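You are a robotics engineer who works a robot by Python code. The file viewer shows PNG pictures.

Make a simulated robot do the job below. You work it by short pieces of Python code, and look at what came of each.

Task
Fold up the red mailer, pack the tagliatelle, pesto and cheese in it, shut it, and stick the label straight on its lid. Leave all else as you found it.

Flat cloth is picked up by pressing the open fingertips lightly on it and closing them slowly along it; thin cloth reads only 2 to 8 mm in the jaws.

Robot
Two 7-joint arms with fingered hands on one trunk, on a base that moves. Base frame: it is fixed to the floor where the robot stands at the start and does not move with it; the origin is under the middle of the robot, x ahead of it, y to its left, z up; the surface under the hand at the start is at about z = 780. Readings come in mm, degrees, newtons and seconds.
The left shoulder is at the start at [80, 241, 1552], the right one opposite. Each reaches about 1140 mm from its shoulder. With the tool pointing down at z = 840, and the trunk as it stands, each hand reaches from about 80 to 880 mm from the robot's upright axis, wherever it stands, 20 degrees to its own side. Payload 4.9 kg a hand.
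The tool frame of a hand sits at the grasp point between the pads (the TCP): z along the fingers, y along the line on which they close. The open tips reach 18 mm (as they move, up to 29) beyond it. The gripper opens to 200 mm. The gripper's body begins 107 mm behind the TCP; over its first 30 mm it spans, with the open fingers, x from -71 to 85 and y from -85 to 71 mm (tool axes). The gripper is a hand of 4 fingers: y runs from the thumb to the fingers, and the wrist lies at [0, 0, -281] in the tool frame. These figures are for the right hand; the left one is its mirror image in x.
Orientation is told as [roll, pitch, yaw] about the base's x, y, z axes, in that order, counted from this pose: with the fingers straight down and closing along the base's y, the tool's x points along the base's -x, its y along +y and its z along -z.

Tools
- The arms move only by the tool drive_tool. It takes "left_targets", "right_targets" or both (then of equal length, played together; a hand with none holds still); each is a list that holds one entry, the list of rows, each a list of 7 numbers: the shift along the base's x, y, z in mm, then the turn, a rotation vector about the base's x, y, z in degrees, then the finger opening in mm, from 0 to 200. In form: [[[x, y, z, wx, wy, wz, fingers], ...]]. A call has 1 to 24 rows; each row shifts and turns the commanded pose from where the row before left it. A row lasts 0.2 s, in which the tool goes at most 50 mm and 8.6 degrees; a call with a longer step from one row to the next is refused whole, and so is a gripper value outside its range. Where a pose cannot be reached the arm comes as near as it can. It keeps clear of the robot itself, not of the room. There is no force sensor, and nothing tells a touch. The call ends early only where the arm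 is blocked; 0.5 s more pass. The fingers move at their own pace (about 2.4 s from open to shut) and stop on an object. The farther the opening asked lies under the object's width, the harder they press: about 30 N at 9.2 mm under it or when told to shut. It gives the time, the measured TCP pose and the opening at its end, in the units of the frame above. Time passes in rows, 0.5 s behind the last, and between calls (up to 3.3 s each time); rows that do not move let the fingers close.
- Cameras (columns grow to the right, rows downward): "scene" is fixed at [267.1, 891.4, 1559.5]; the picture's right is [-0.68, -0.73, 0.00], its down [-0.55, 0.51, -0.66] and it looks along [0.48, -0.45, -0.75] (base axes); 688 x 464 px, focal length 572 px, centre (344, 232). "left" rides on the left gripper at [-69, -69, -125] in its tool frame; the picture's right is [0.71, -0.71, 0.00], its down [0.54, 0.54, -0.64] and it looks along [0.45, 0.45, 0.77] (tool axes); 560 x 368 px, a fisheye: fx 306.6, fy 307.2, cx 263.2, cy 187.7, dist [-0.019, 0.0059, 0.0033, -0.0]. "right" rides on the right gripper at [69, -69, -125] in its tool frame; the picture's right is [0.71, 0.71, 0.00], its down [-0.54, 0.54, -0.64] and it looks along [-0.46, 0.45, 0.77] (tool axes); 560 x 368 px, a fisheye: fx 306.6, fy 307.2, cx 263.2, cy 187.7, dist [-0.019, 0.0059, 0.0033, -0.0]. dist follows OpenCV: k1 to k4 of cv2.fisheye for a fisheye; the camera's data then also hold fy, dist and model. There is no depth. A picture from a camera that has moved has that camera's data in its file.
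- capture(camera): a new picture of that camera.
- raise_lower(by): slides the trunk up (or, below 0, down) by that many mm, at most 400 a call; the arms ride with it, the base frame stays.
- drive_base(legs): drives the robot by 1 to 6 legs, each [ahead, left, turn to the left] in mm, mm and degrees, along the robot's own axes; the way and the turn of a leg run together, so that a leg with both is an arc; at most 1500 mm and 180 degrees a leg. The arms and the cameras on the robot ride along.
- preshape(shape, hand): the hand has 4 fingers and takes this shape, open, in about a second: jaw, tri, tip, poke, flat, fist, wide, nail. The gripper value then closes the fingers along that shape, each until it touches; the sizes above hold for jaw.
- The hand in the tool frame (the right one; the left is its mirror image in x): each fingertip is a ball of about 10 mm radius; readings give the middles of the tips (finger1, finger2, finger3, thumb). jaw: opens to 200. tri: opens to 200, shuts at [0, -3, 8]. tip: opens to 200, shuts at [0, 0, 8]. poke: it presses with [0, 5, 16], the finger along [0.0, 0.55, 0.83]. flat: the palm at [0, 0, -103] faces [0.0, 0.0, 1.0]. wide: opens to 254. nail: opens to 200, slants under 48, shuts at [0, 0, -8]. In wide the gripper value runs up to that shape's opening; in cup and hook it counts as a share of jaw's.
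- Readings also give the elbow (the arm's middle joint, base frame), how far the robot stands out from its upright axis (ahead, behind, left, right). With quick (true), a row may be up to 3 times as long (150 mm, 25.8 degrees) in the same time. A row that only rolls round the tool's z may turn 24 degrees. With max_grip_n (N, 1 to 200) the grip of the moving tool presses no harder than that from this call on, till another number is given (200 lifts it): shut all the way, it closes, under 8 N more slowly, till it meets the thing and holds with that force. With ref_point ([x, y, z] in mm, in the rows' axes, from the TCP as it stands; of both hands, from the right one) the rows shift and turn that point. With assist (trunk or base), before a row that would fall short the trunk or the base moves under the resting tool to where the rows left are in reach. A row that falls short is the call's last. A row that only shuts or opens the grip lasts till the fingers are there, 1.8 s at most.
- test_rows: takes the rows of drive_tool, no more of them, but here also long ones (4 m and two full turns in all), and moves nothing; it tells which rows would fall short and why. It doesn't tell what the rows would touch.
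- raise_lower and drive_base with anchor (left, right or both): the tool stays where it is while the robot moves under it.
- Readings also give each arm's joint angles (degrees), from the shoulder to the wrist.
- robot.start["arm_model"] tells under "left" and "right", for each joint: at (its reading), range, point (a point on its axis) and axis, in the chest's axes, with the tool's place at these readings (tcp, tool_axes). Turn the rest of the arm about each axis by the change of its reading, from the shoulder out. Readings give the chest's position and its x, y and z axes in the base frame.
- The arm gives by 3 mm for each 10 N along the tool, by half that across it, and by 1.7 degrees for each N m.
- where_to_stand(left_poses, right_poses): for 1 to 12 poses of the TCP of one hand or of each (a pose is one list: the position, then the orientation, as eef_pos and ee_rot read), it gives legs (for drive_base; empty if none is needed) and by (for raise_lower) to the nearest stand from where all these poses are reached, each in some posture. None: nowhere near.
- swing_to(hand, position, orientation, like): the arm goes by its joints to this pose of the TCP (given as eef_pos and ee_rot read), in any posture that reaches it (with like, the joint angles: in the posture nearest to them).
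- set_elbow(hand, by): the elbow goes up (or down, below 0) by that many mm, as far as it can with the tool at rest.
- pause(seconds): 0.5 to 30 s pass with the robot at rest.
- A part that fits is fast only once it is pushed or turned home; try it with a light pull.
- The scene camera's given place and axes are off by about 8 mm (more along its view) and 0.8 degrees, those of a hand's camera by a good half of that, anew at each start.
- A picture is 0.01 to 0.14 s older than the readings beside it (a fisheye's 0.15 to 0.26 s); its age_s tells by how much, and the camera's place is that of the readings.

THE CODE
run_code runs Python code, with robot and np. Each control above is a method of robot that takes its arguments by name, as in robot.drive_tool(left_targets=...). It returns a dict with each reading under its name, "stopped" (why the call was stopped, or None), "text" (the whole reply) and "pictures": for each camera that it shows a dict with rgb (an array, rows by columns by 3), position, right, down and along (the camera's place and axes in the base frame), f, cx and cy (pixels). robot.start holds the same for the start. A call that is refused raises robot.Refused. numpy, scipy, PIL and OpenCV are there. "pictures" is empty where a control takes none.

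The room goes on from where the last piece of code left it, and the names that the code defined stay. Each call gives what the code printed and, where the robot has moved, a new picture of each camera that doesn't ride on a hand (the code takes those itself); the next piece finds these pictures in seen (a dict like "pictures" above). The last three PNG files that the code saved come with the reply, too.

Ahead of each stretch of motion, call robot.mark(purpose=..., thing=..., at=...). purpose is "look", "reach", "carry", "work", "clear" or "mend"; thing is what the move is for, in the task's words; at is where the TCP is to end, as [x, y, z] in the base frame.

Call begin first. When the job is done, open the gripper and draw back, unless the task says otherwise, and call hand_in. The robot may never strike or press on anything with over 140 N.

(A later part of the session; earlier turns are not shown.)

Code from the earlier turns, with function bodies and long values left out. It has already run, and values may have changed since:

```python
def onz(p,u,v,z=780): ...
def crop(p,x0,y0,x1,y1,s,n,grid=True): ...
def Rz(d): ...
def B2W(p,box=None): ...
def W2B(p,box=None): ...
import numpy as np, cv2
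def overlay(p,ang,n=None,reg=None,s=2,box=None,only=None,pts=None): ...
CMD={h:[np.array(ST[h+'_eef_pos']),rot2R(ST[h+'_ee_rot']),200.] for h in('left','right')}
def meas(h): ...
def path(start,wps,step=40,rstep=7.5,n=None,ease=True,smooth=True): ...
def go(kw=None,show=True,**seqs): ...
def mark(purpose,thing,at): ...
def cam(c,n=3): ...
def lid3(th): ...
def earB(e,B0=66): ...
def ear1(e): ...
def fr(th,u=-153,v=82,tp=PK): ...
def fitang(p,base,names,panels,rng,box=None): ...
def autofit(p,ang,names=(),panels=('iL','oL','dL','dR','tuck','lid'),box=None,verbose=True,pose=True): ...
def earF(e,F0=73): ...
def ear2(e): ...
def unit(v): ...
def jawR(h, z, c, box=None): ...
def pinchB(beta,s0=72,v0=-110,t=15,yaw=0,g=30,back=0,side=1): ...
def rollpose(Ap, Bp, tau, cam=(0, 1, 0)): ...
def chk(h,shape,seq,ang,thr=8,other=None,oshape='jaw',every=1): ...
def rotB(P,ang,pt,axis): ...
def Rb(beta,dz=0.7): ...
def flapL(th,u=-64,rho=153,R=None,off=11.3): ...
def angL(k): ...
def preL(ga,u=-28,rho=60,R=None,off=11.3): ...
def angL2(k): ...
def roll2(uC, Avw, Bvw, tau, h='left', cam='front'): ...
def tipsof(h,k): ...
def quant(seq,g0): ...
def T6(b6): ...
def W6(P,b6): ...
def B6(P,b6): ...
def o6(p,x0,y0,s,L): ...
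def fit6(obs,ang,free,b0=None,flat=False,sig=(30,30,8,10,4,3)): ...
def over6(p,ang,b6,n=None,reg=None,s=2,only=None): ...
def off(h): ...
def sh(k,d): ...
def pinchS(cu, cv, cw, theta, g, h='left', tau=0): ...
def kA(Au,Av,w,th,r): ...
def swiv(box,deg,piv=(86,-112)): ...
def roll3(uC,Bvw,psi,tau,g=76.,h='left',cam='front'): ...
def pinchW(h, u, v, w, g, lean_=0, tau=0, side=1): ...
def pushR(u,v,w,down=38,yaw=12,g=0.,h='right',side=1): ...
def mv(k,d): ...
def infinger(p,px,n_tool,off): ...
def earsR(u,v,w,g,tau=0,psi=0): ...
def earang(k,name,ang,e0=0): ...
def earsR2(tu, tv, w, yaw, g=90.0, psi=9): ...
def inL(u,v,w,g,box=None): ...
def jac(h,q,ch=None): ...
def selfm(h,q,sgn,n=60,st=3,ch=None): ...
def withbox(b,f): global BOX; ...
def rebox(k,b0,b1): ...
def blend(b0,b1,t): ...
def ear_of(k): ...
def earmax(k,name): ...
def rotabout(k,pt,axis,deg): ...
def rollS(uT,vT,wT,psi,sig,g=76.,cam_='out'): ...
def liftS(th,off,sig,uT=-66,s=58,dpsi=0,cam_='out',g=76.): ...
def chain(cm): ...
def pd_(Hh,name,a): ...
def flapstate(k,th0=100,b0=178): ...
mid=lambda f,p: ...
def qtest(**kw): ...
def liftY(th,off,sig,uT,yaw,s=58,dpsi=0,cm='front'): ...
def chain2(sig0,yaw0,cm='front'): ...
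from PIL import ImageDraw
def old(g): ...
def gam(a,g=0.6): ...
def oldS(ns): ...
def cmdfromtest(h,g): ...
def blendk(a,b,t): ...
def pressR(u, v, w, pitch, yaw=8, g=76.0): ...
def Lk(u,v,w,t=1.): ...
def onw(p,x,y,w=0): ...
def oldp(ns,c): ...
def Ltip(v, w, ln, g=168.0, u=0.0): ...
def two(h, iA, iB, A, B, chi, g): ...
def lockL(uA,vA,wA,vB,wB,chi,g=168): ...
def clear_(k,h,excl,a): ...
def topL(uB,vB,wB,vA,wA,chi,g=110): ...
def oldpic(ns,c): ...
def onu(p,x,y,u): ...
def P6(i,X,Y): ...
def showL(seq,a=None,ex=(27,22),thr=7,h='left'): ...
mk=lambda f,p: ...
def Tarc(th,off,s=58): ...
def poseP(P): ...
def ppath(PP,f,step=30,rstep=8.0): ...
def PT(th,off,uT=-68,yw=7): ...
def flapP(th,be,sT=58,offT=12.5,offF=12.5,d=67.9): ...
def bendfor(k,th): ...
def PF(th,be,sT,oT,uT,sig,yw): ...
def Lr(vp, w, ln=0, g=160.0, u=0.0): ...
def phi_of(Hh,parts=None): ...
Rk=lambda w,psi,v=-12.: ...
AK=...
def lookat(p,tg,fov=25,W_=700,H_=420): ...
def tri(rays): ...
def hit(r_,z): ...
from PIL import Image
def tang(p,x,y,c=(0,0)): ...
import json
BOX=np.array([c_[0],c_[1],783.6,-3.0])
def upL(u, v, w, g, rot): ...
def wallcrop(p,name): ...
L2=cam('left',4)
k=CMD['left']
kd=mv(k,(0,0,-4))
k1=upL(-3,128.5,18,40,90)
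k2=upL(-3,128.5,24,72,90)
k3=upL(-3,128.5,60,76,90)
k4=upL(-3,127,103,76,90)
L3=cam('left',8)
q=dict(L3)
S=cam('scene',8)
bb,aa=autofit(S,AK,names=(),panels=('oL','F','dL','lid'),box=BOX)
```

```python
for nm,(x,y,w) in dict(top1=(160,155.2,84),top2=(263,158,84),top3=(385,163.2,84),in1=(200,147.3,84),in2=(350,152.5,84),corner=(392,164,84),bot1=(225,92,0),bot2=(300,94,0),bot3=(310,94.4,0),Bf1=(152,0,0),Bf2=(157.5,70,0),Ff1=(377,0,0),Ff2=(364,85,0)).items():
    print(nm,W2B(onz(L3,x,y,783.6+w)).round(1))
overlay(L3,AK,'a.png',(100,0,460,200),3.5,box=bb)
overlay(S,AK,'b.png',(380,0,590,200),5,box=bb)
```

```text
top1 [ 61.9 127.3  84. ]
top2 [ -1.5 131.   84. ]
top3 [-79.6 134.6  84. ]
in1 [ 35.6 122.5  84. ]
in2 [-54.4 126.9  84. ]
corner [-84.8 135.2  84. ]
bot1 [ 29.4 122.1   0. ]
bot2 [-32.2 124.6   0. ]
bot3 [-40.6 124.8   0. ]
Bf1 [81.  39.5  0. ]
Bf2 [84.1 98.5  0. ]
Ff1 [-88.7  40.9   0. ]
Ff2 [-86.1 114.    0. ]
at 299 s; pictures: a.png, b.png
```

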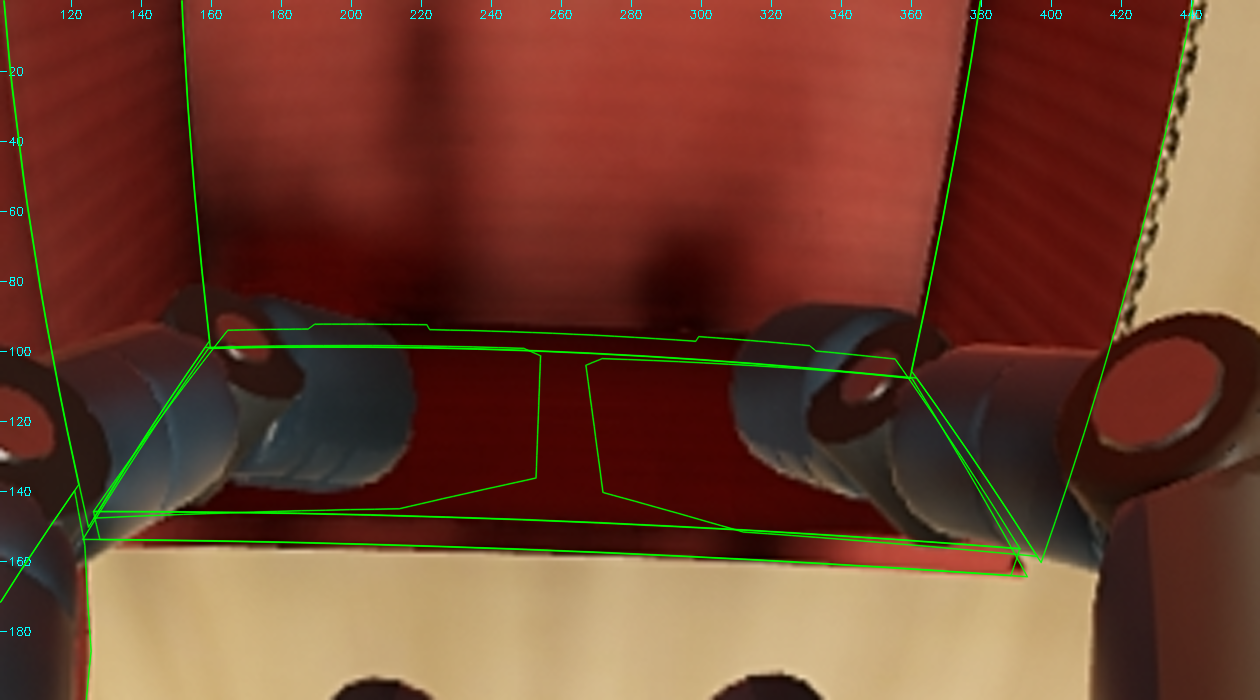

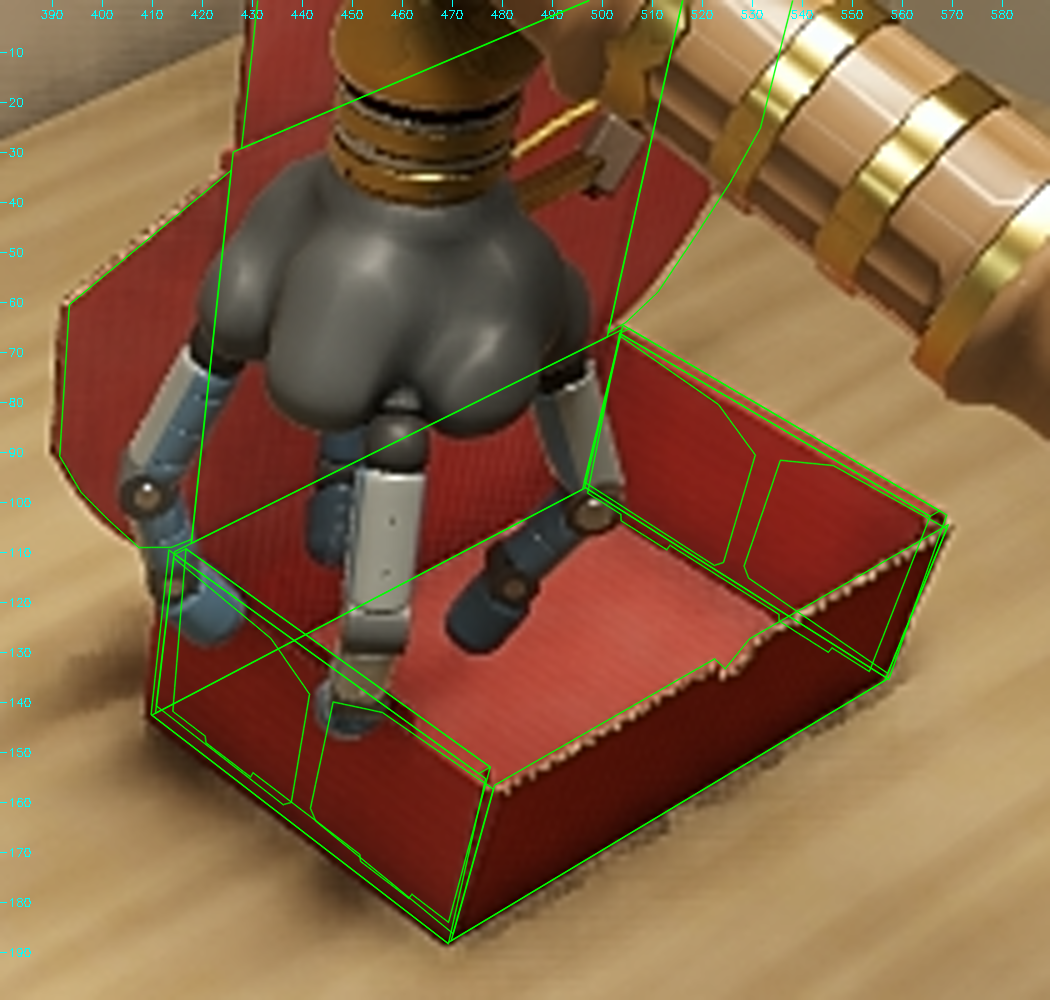

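```python
P_=B2W((-0.2,126.4,0)); yw=-5.8
c_=P_-Rz(yw)@np.array([0,124.5,0]); BOX=np.array([c_[0],c_[1],783.6,yw]); print(BOX)
r_=(110/2+10)/2**.5
ka=upL(-3,126.3-r_,104,110,90); kb=upL(-3,126.3-r_,96,110,90); kc=upL(-3,126.3-r_,87.5,110,90)
sL=path(CMD['left'],[ka],step=25,rstep=5)+[ka,kb,blendk(kb,kc,0.55),kc,kc,kc]
chk('left','jaw',sL,AK,thr=10); print(qtest(left=sL))
mark('work','red mailer, left wall',kc[0])
go(left=sL)
L4=cam('left',8)
Image.fromarray((255*(L4['rgb']/255.)**0.65).astype(np.uint8)).resize((1120,736),Image.LANCZOS).save('l.png')
q=dict(L4); q['rgb']=(255*(L4['rgb']/255.)**0.6).astype(np.uint8); crop(q,150,100,380,240,6,'a.png')
```

```text
[746.27  37.15 783.6   -5.8 ]
0 [ -3. 113. 111.] 85 {} tab 96 7 
1 [ -3.  90. 112.] 103 {'oL': (8.6, 17), 'sL': (7.4, 27)} tab 96 7 
2 [ -3.  80. 112.] 110 {'oL': (10.0, 27), 'sL': (7.6, 17), 'iL': (8.9, 17)} tab 96 7 
3 [ -3.  80. 112.] 110 {'oL': (10.0, 17), 'sL': (7.6, 17), 'iL': (8.9, 27)} tab 96 7 
4 [ -3.  80. 104.] 110 {'eFL': (6.6, 27), 'eBL': (8.7, 17), 'oL': (2.6, 17), 'sL': (-0.4, 17), 'iL': (0.9, 27)} tab 88 7 
5 [-3. 80. 99.] 110 {'eFL': (2.2, 27), 'eBL': (4.2, 17), 'oL': (-1.1, 17), 'sL': (-5.1, 17), 'iL': (-3.7, 27)} tab 84 7 
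6 [-3. 80. 96.] 110 {'eFL': (-1.3, 27), 'eBL': (0.7, 17), 'oL': (-3.5, 17), 'sL': (-8.9, 17), 'iL': (-7.4, 27)} tab 80 7 
7 [-3. 80. 96.] 110 {'eFL': (-1.3, 27), 'eBL': (0.7, 17), 'oL': (-3.5, 17), 'sL': (-8.9, 17), 'iL': (-7.4, 27)} tab 80 7 
8 [-3. 80. 96.] 110 {'eFL': (-1.3, 27), 'eBL': (0.7, 17), 'oL': (-3.5, 17), 'sL': (-8.9, 17), 'iL': (-7.4, 27)} tab 80 7 
OK
["left joints allow a turn about the tool's z of: [240.0, -150.0]"]
t 301.5 stopped None base [1.1, 3.2, -0.0] chest [3.2, -2.7, 1462.9]
left p [751.2 116.4 884.8] box [ -3.1  79.3 101.2] err [-0.2 -1.   5.7] rerr [1.  0.  0.2] g 109.5 
   q [-22.7, 32.9, 19.5, 72.6, -11.7, -103.7, 42.7] elbow [339.6, 147.2, 1107.3] 
   tips [[-64.2, 0.4, 8.2], [0.5, 63.6, 6.8], [64.8, -0.7, 8.3], [0.0, -65.0, 8.5]]
right p [ 535.2 -216.7  925.6] box [-184.3 -273.9  142. ] err [ 0.2 -1.7  0.6] rerr [-0.1 -0.2 -0. ] g 76.3 
   q [-73.0, -19.4, 82.7, 105.0, 74.7, -91.3, -35.0] elbow [76.6, -390.4, 1038.7] 
   tips [[47.0, 0.3, 8.4], [-0.2, 47.4, 8.1], [-48.0, -0.5, 8.1], [-0.3, -47.5, 8.1]]
at 301 s; pictures: scene, l.png, a.png
```

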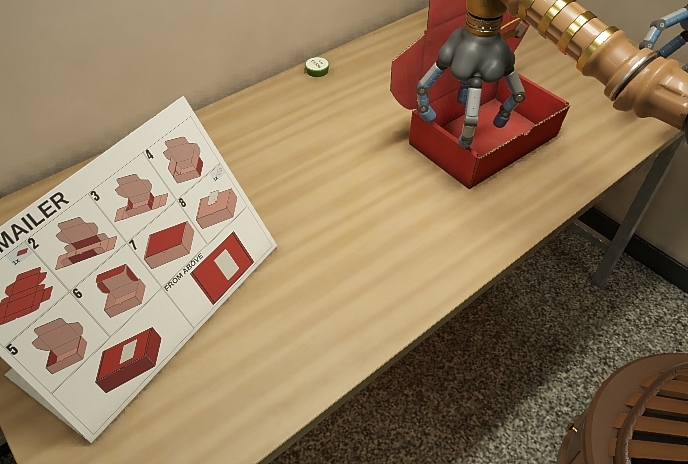

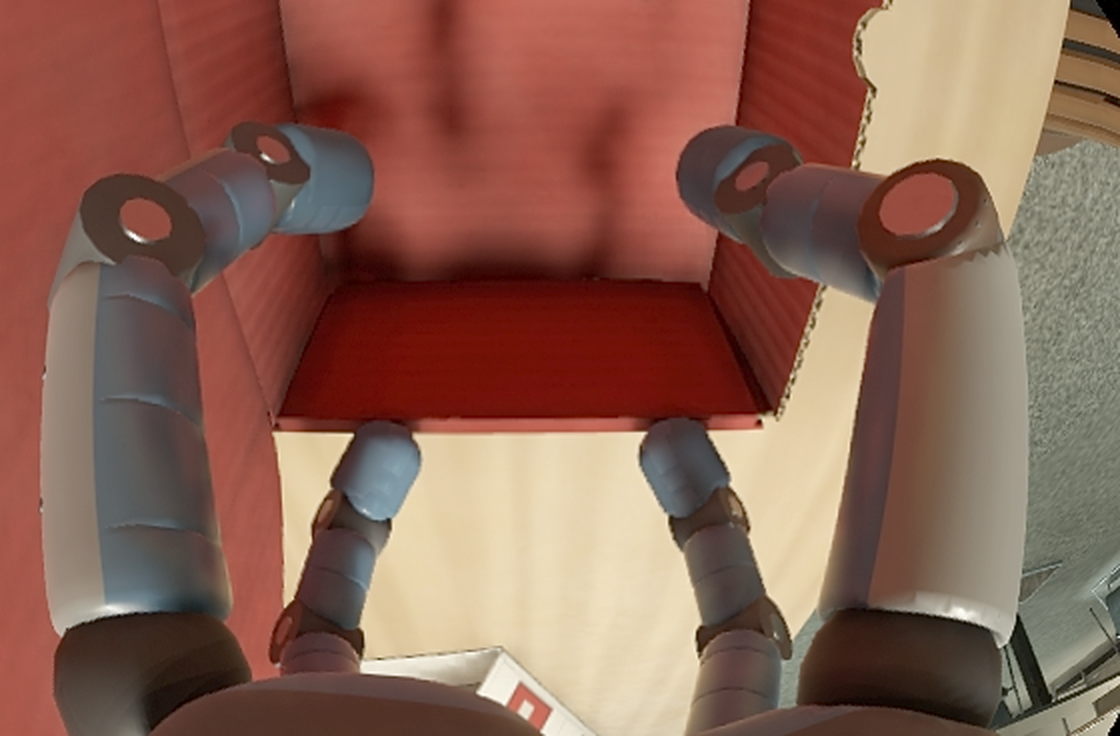

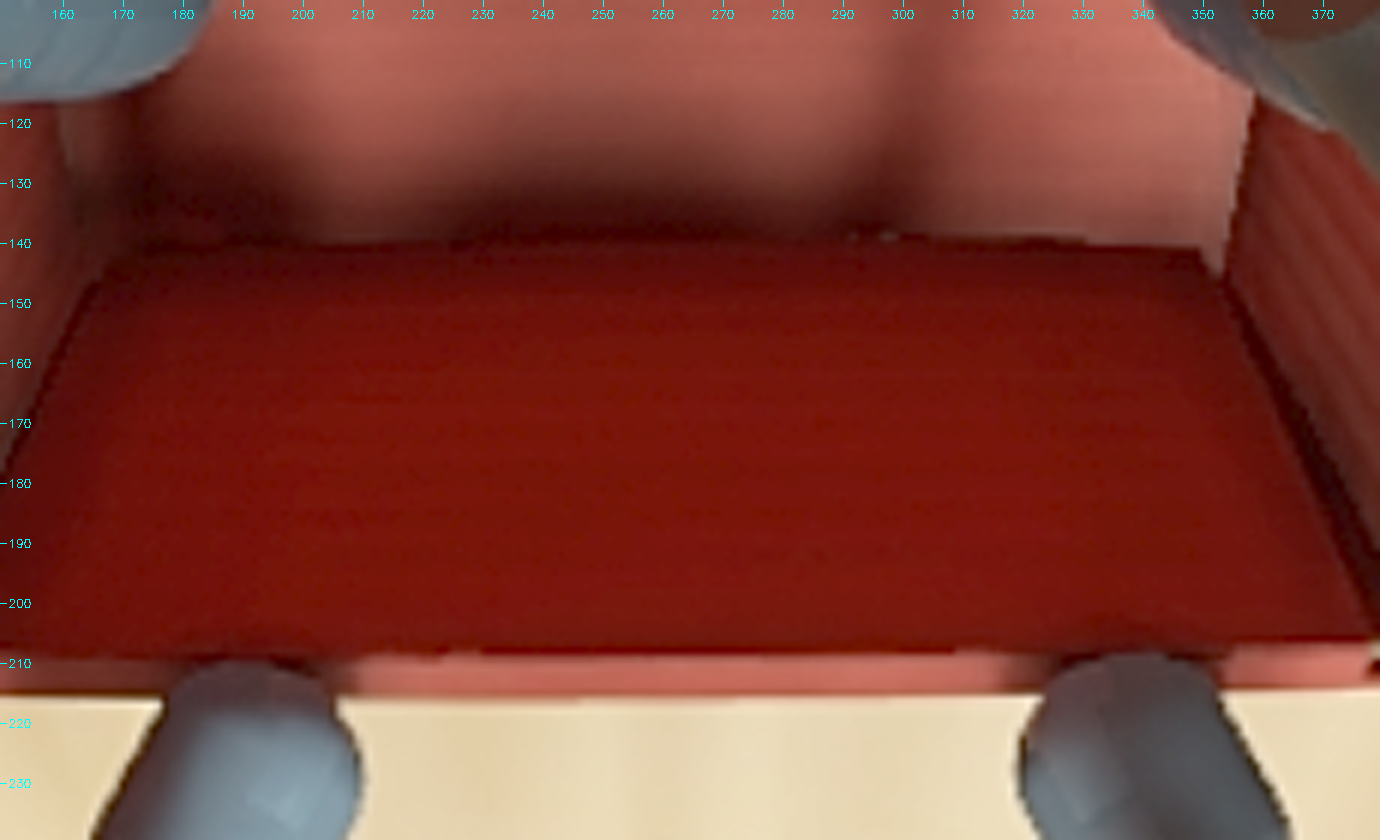

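```python
ke=upL(-8,126.3-r_,112,110,90)
mark('clear','red mailer, left wall',ke[0])
go(left=[blendk(CMD['left'],ke,0.5),ke])
L5=cam('left',10)
q=dict(L5); q['rgb']=(255*(L5['rgb']/255.)**0.6).astype(np.uint8); crop(q,150,90,380,220,6,'a.png')
def edges(p,x,y0,y1,ch):
    col=p['rgb'][y0:y1,x-4:x+5,ch].astype(float).mean(1); d=np.diff(col); i=d.argmax(); w=np.clip(d[max(i-1,0):i+2],0,None); return y0+1+(np.arange(max(i-1,0),i+2)@w)/w.sum()
print(np.array(L5['rgb'][185:210,263]).T)
```

```text
["left joints allow a turn about the tool's z of: [250.0, -150.0]"]
t 302.4 stopped None base [1.1, 3.2, -0.0] chest [5.7, -2.1, 1463.0]
left p [744.5 118.9 903.3] box [-10.   81.2 119.7] err [-1.9  1.  -0.3] rerr [-0.1 -0.2  0. ] g 109.9 
   q [-23.1, 32.2, 19.8, 76.6, -10.8, -106.7, 42.2] elbow [335.5, 149.4, 1105.9] 
   tips [[-64.2, 0.4, 8.2], [0.3, 64.8, 8.2], [64.7, -0.1, 8.7], [0.0, -65.0, 8.5]]
right p [ 535.4 -216.7  926. ] box [-184.1 -273.9  142.4] err [ 0.4 -1.7  1. ] rerr [-0.1 -0.2 -0. ] g 76.3 
   q [-72.8, -19.4, 82.5, 105.2, 74.7, -91.4, -35.0] elbow [76.7, -390.9, 1038.2] 
   tips [[47.0, 0.3, 8.4], [-0.2, 47.4, 8.1], [-48.0, -0.5, 8.1], [-0.3, -47.5, 8.1]]
[[ 73  71  71  69  67  64  63  74 132 150 156 157 153 140 146 207 213 214 211 211 211 213 213 213 213]
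 [  5   4   5   5   4   4   2   6  50  56  57  55  53  49  72 158 179 187 184 185 185 186 186 186 186]
 [  2   1   2   2   2   1   0   0  41  44  45  44  41  33  48 122 136 141 139 139 140 141 140 140 140]]
at 302 s; pictures: scene, a.png
```

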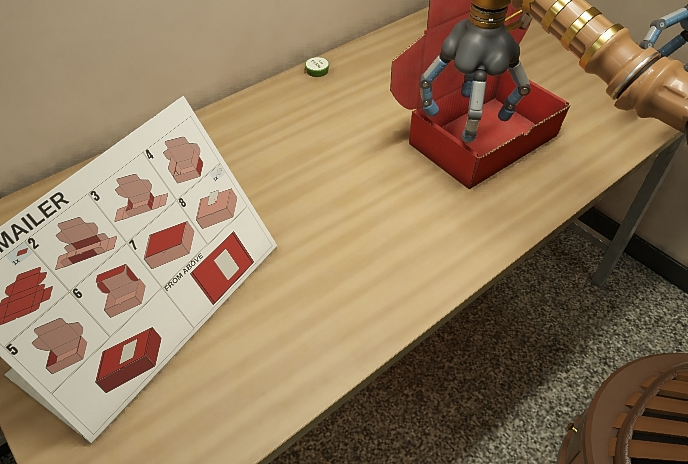

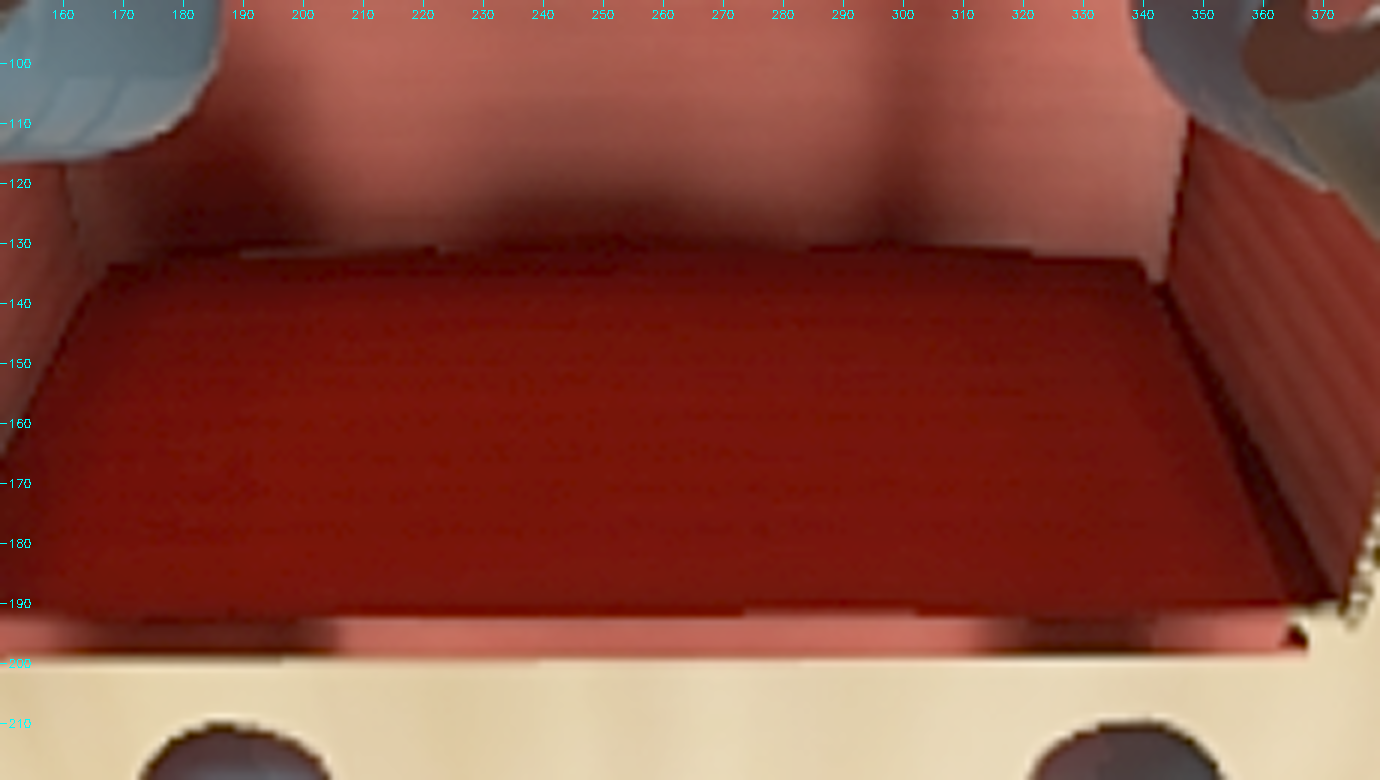

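```python
import glob
lf_=sorted(glob.glob('pics/*_left.png'))
# group consecutive identical poses
gr=[];prev=None
for f_ in lf_:
    d=json.load(open(f_.replace('.png','.json'))); p=np.array(d['position']); n=int(f_[5:8] if f_[8]=='_' else f_[5:9])
    if prev is not None and np.linalg.norm(p-prev)<0.3 and n-gr[-1][-1]<3: gr[-1].append(n)
    else: gr.append([n])
    prev=p
print(len(gr))
sel=gr[-42:]
sheet=Image.new('RGB',(280*6,184*7))
for i,g in enumerate(sel):
    im=Image.open('pics/%03d_left.png'%g[0]).resize((280,184)); ImageDraw.Draw(im).text((3,3),str(g[0]),fill=(0,255,255)); sheet.paste(im,(280*(i%6),184*(i//6)))
sheet.save('a.png')
GR={g[0]:g for g in gr}
```

```text
96
at 302 s; pictures: a.png
```

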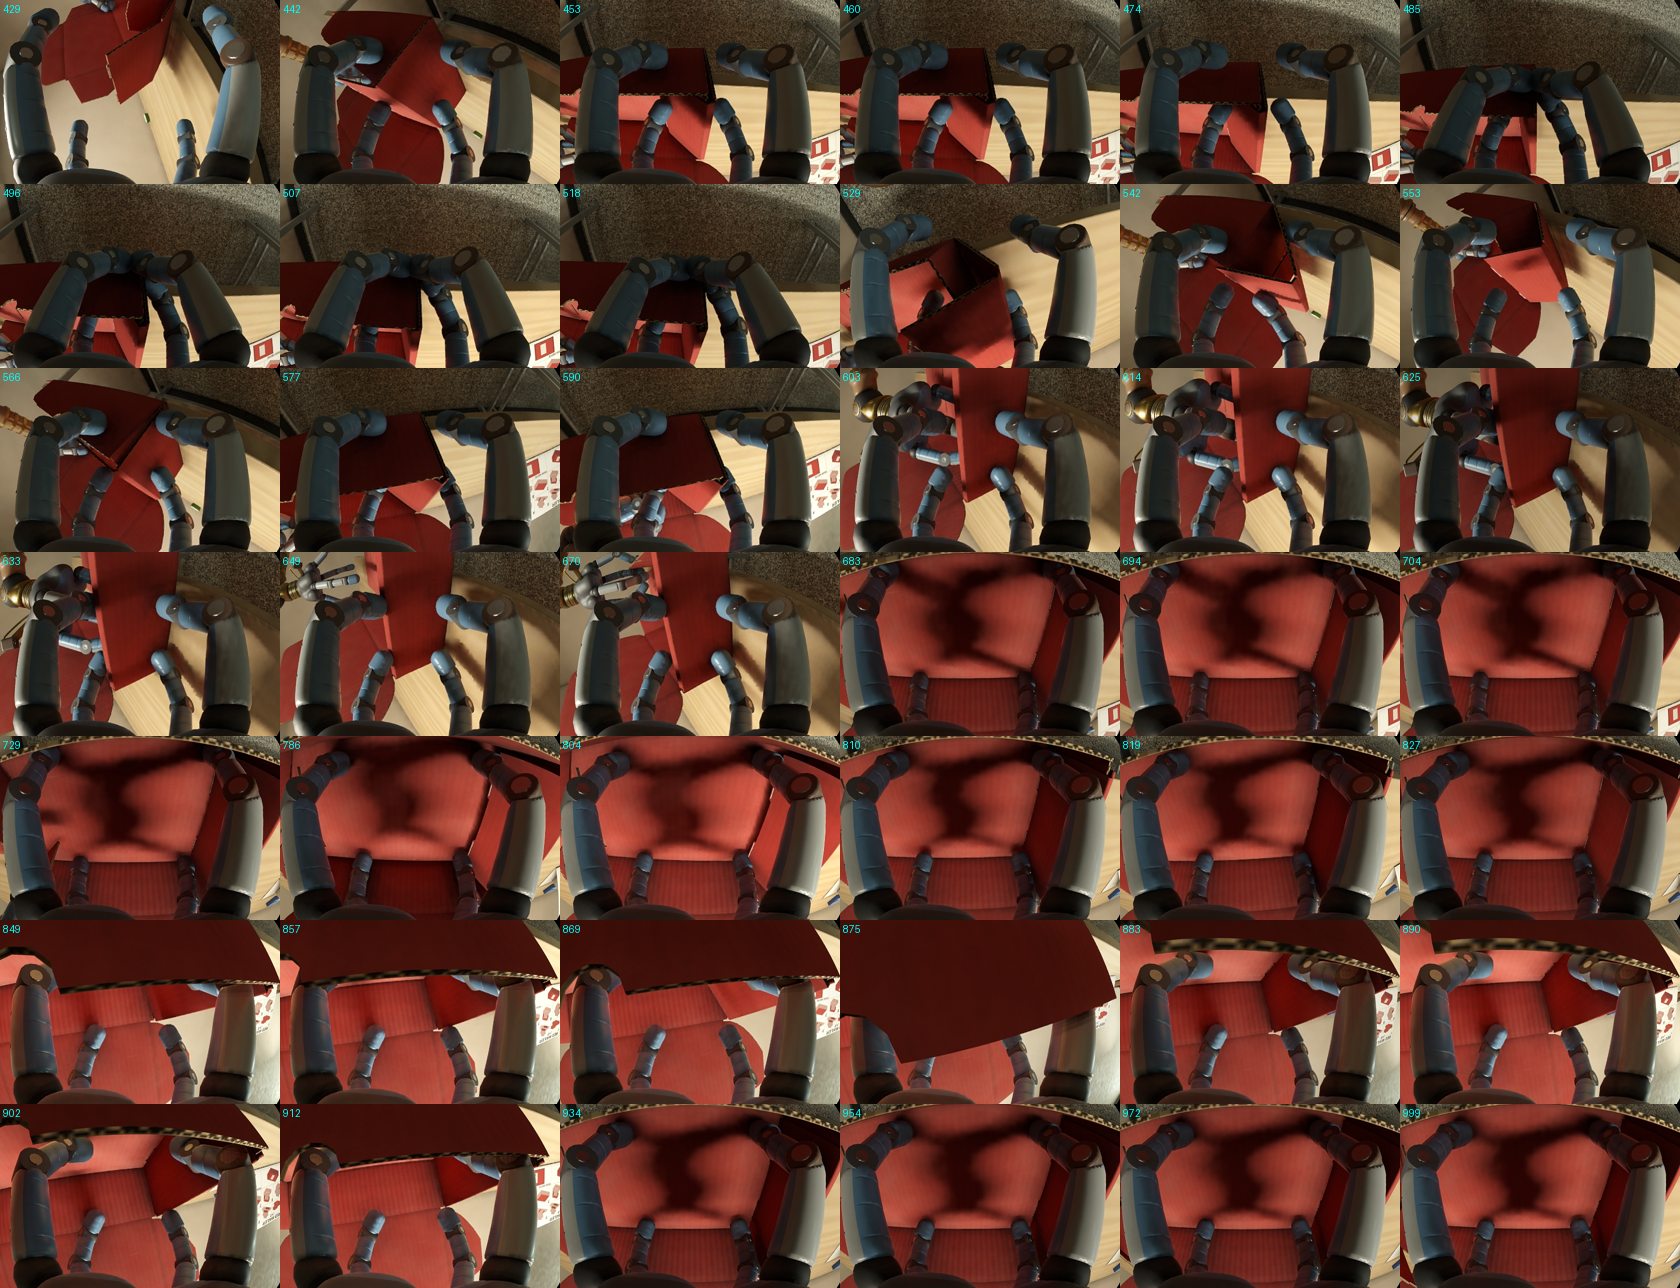

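```python
lf_=sorted(glob.glob('pics/*_left.png'),key=lambda f:int(f[5:].split('_')[0]))
gr=[];prev=None
for f_ in lf_:
    d=json.load(open(f_.replace('.png','.json'))); p=np.array(d['position']); n=int(f_[5:].split('_')[0])
    if prev is not None and np.linalg.norm(p-prev)<0.3 and n-gr[-1][-1]<3: gr[-1].append(n)
    else: gr.append([n])
    prev=p
GR={g[0]:g for g in gr}
sel=[g for g in gr if g[0]>999][:30]
sheet=Image.new('RGB',(280*6,184*5))
for i,g in enumerate(sel):
    im=Image.open('pics/%03d_left.png'%g[0]).resize((280,184)); ImageDraw.Draw(im).text((3,3),'%d x%d'%(g[0],len(g)),fill=(0,255,255)); sheet.paste(im,(280*(i%6),184*(i//6)))
sheet.save('a.png')
```

```text
at 302 s; pictures: a.png
```

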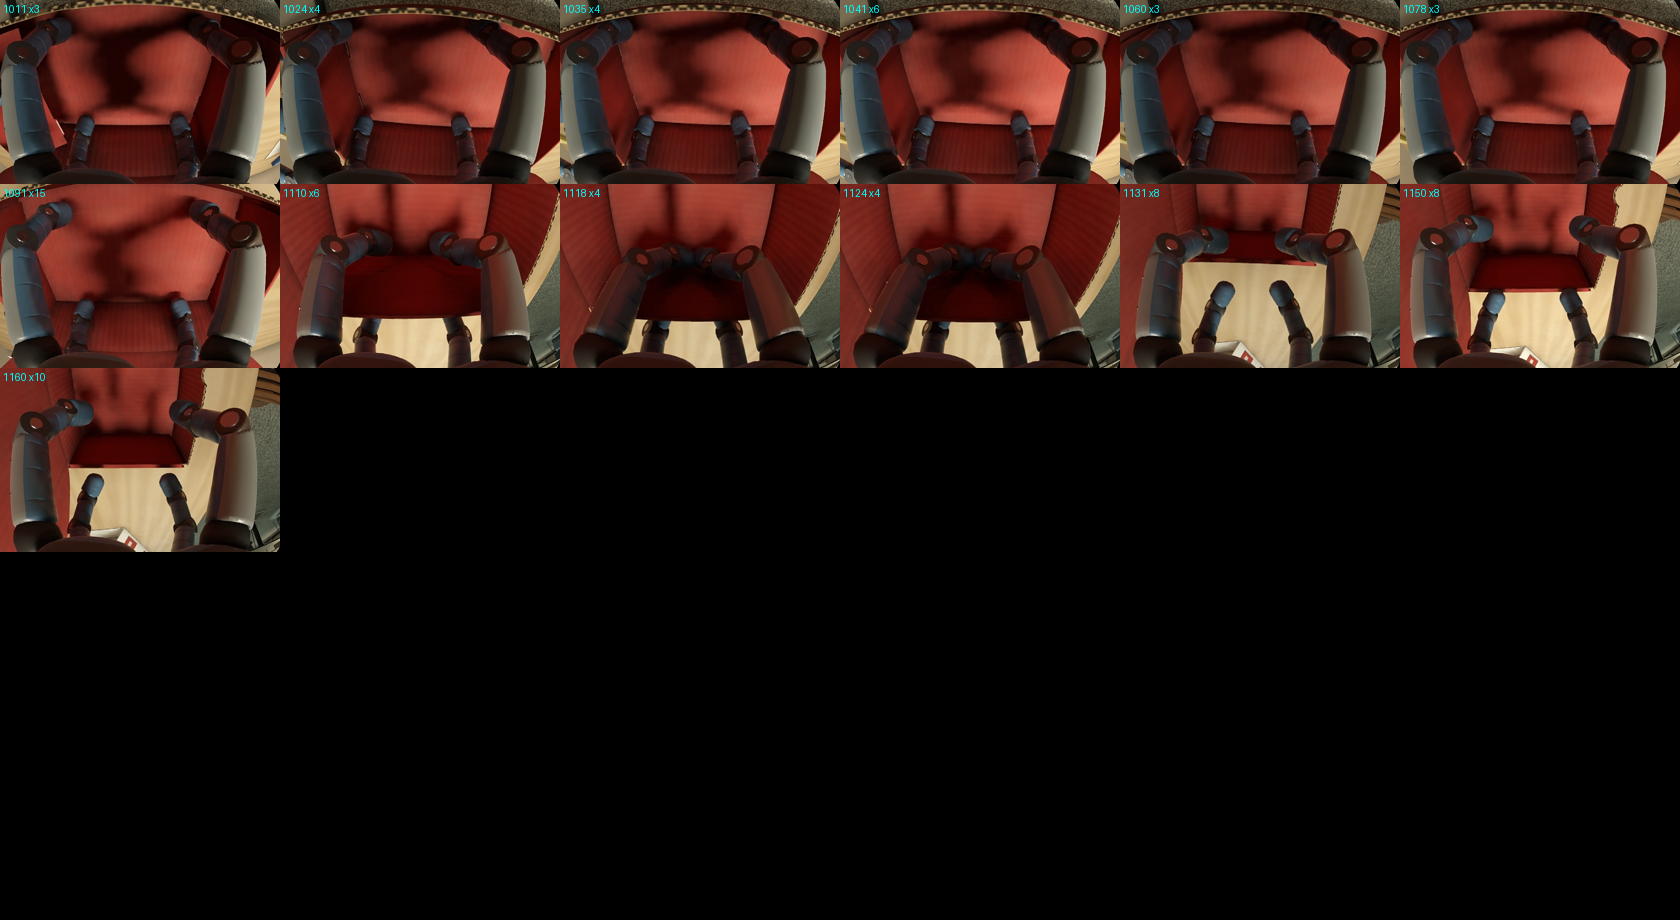

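```python
tl=[]
for n in (1024,1035,1041,1060,1078):
    p=oldpic(GR[n],'left'); im=(255*(p['rgb']/255.)**0.55).astype(np.uint8)[170:240,130:175]
    im=Image.fromarray(im).resize((270,420),Image.LANCZOS); ImageDraw.Draw(im).text((3,3),str(n),fill=(0,255,255)); tl.append(np.array(im))
tl2=[]
for n,(x0,y0) in ((683,(420,170)),(804,(440,170)),(827,(430,170)),(972,(420,170)),(1091,(400,165))):
    p=oldpic(GR[n],'left'); im=(255*(p['rgb']/255.)**0.55).astype(np.uint8)[y0:y0+70,x0:x0+45]
    im=Image.fromarray(im).resize((270,420),Image.LANCZOS); ImageDraw.Draw(im).text((3,3),str(n),fill=(0,255,255)); tl2.append(np.array(im))
Image.fromarray(np.vstack([np.hstack(tl),np.hstack(tl2)])).save('a.png')
sel=[g for g in gr if g[0]<429]
sheet=Image.new('RGB',(210*8,138*6))
for i,g in enumerate(sel[:48]):
    im=Image.open('pics/%03d_left.png'%g[0]).resize((210,138)); ImageDraw.Draw(im).text((3,3),'%d x%d'%(g[0],len(g)),fill=(0,255,255)); sheet.paste(im,(210*(i%8),138*(i//8)))
sheet.save('b.png')
```

```text
at 302 s; pictures: a.png, b.png
```

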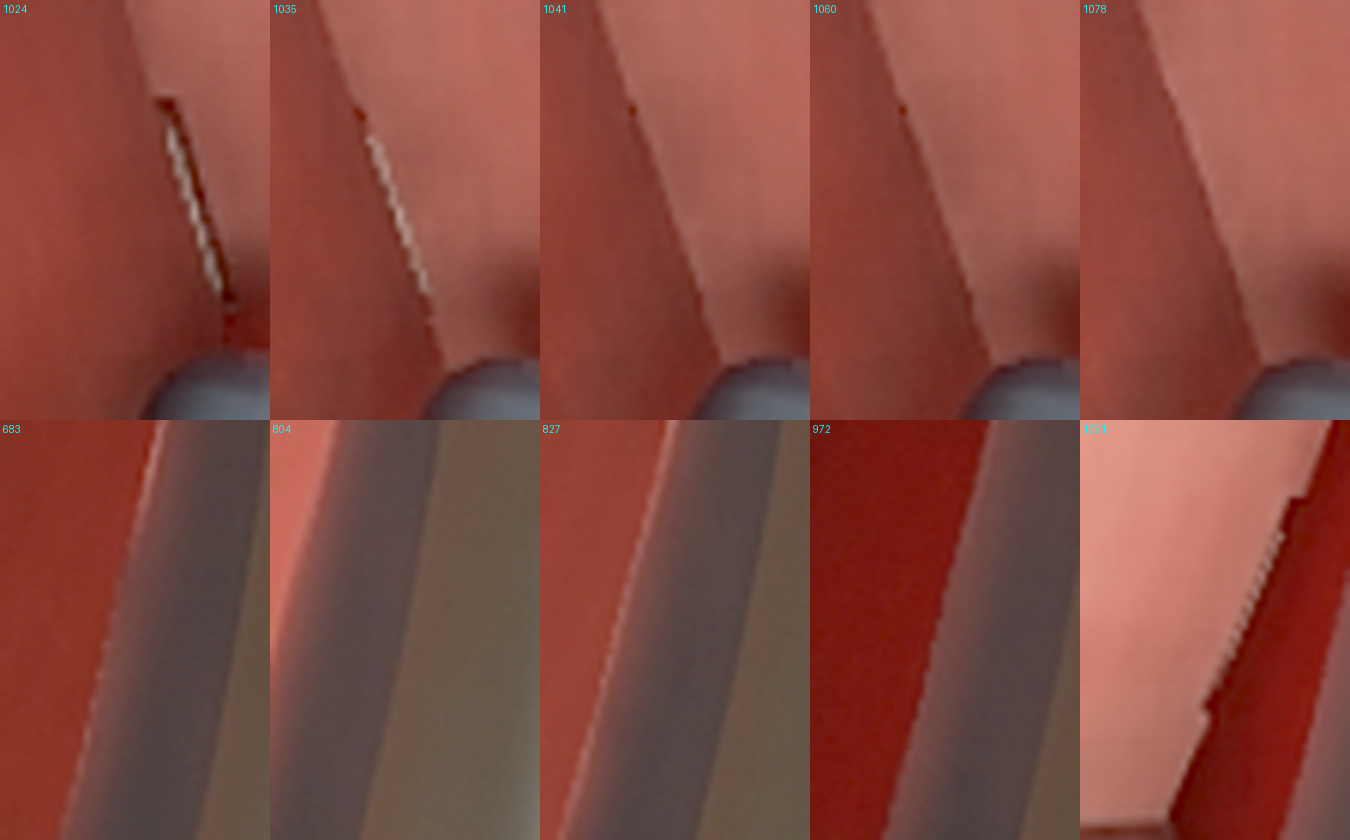

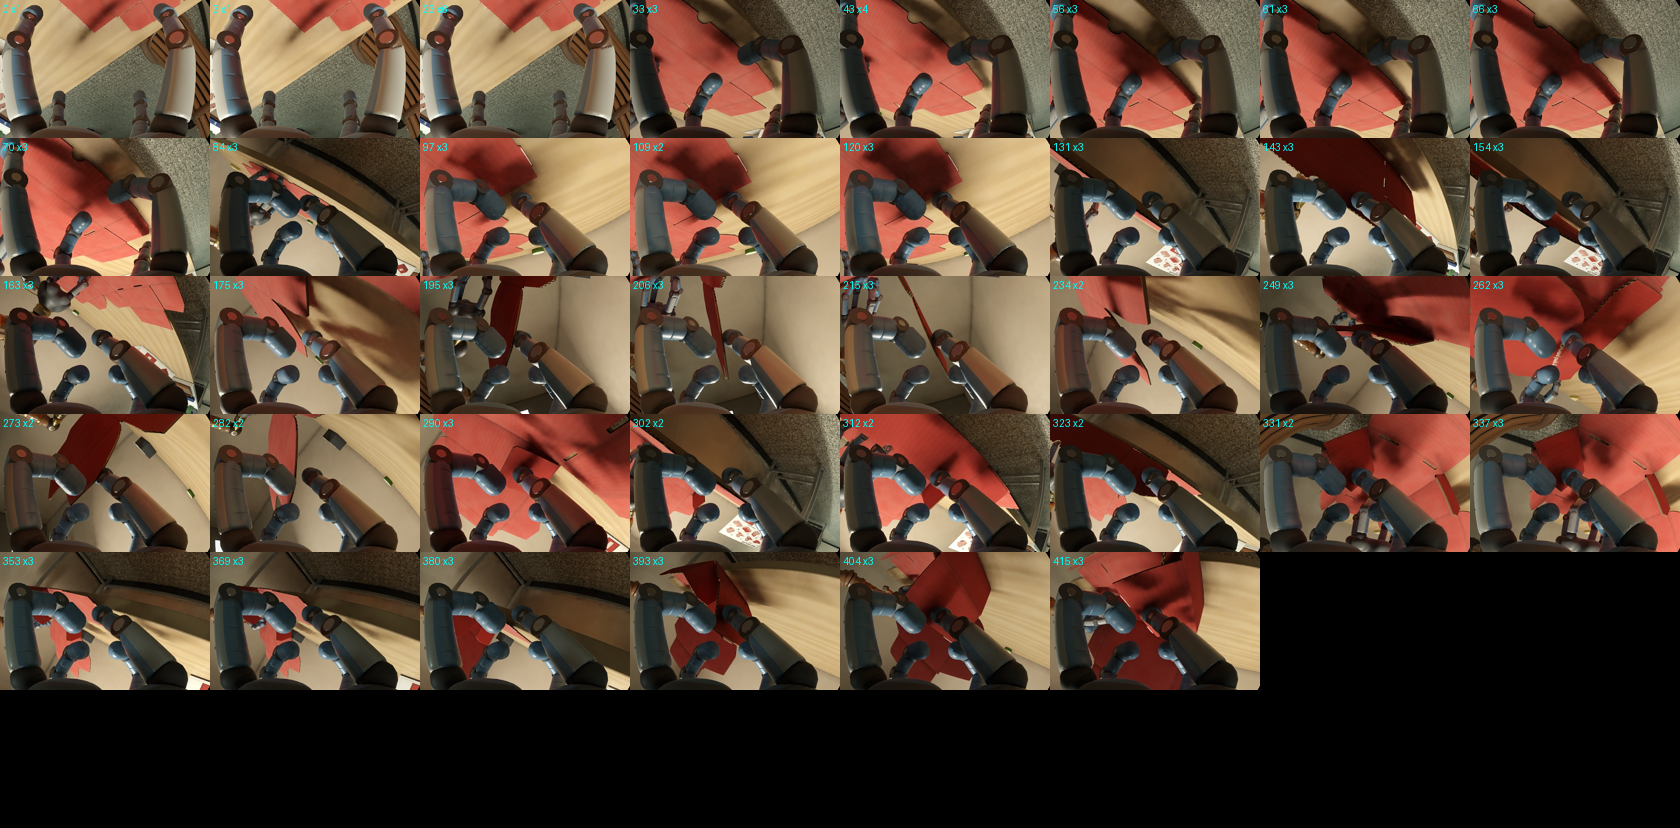

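```python
def strip(p,y0,y1,x0=165,x1=345,s=8):
    a=p['rgb'][y0:y1,x0:x1].astype(float)
    r=np.clip((a[...,1]+a[...,2])/2/(a[...,0]+8),0,1)
    A=np.array(Image.fromarray((255*(a/255)**0.45).astype(np.uint8)).resize(((x1-x0)*s,(y1-y0)*s),Image.NEAREST))
    B=np.array(Image.fromarray((255*r).astype(np.uint8)).resize(((x1-x0)*s,(y1-y0)*s),Image.NEAREST))
    return np.vstack([A,np.stack([B]*3,-1)])
Image.fromarray(np.vstack([strip(L3,85,101),strip(L4,132,148),strip(L5,124,140)])).save('a.png')
p=oldpic(GR[331],'left'); crop(p,260,30,500,200,5,'b.png')
```

```text
at 302 s; pictures: a.png, b.png
```

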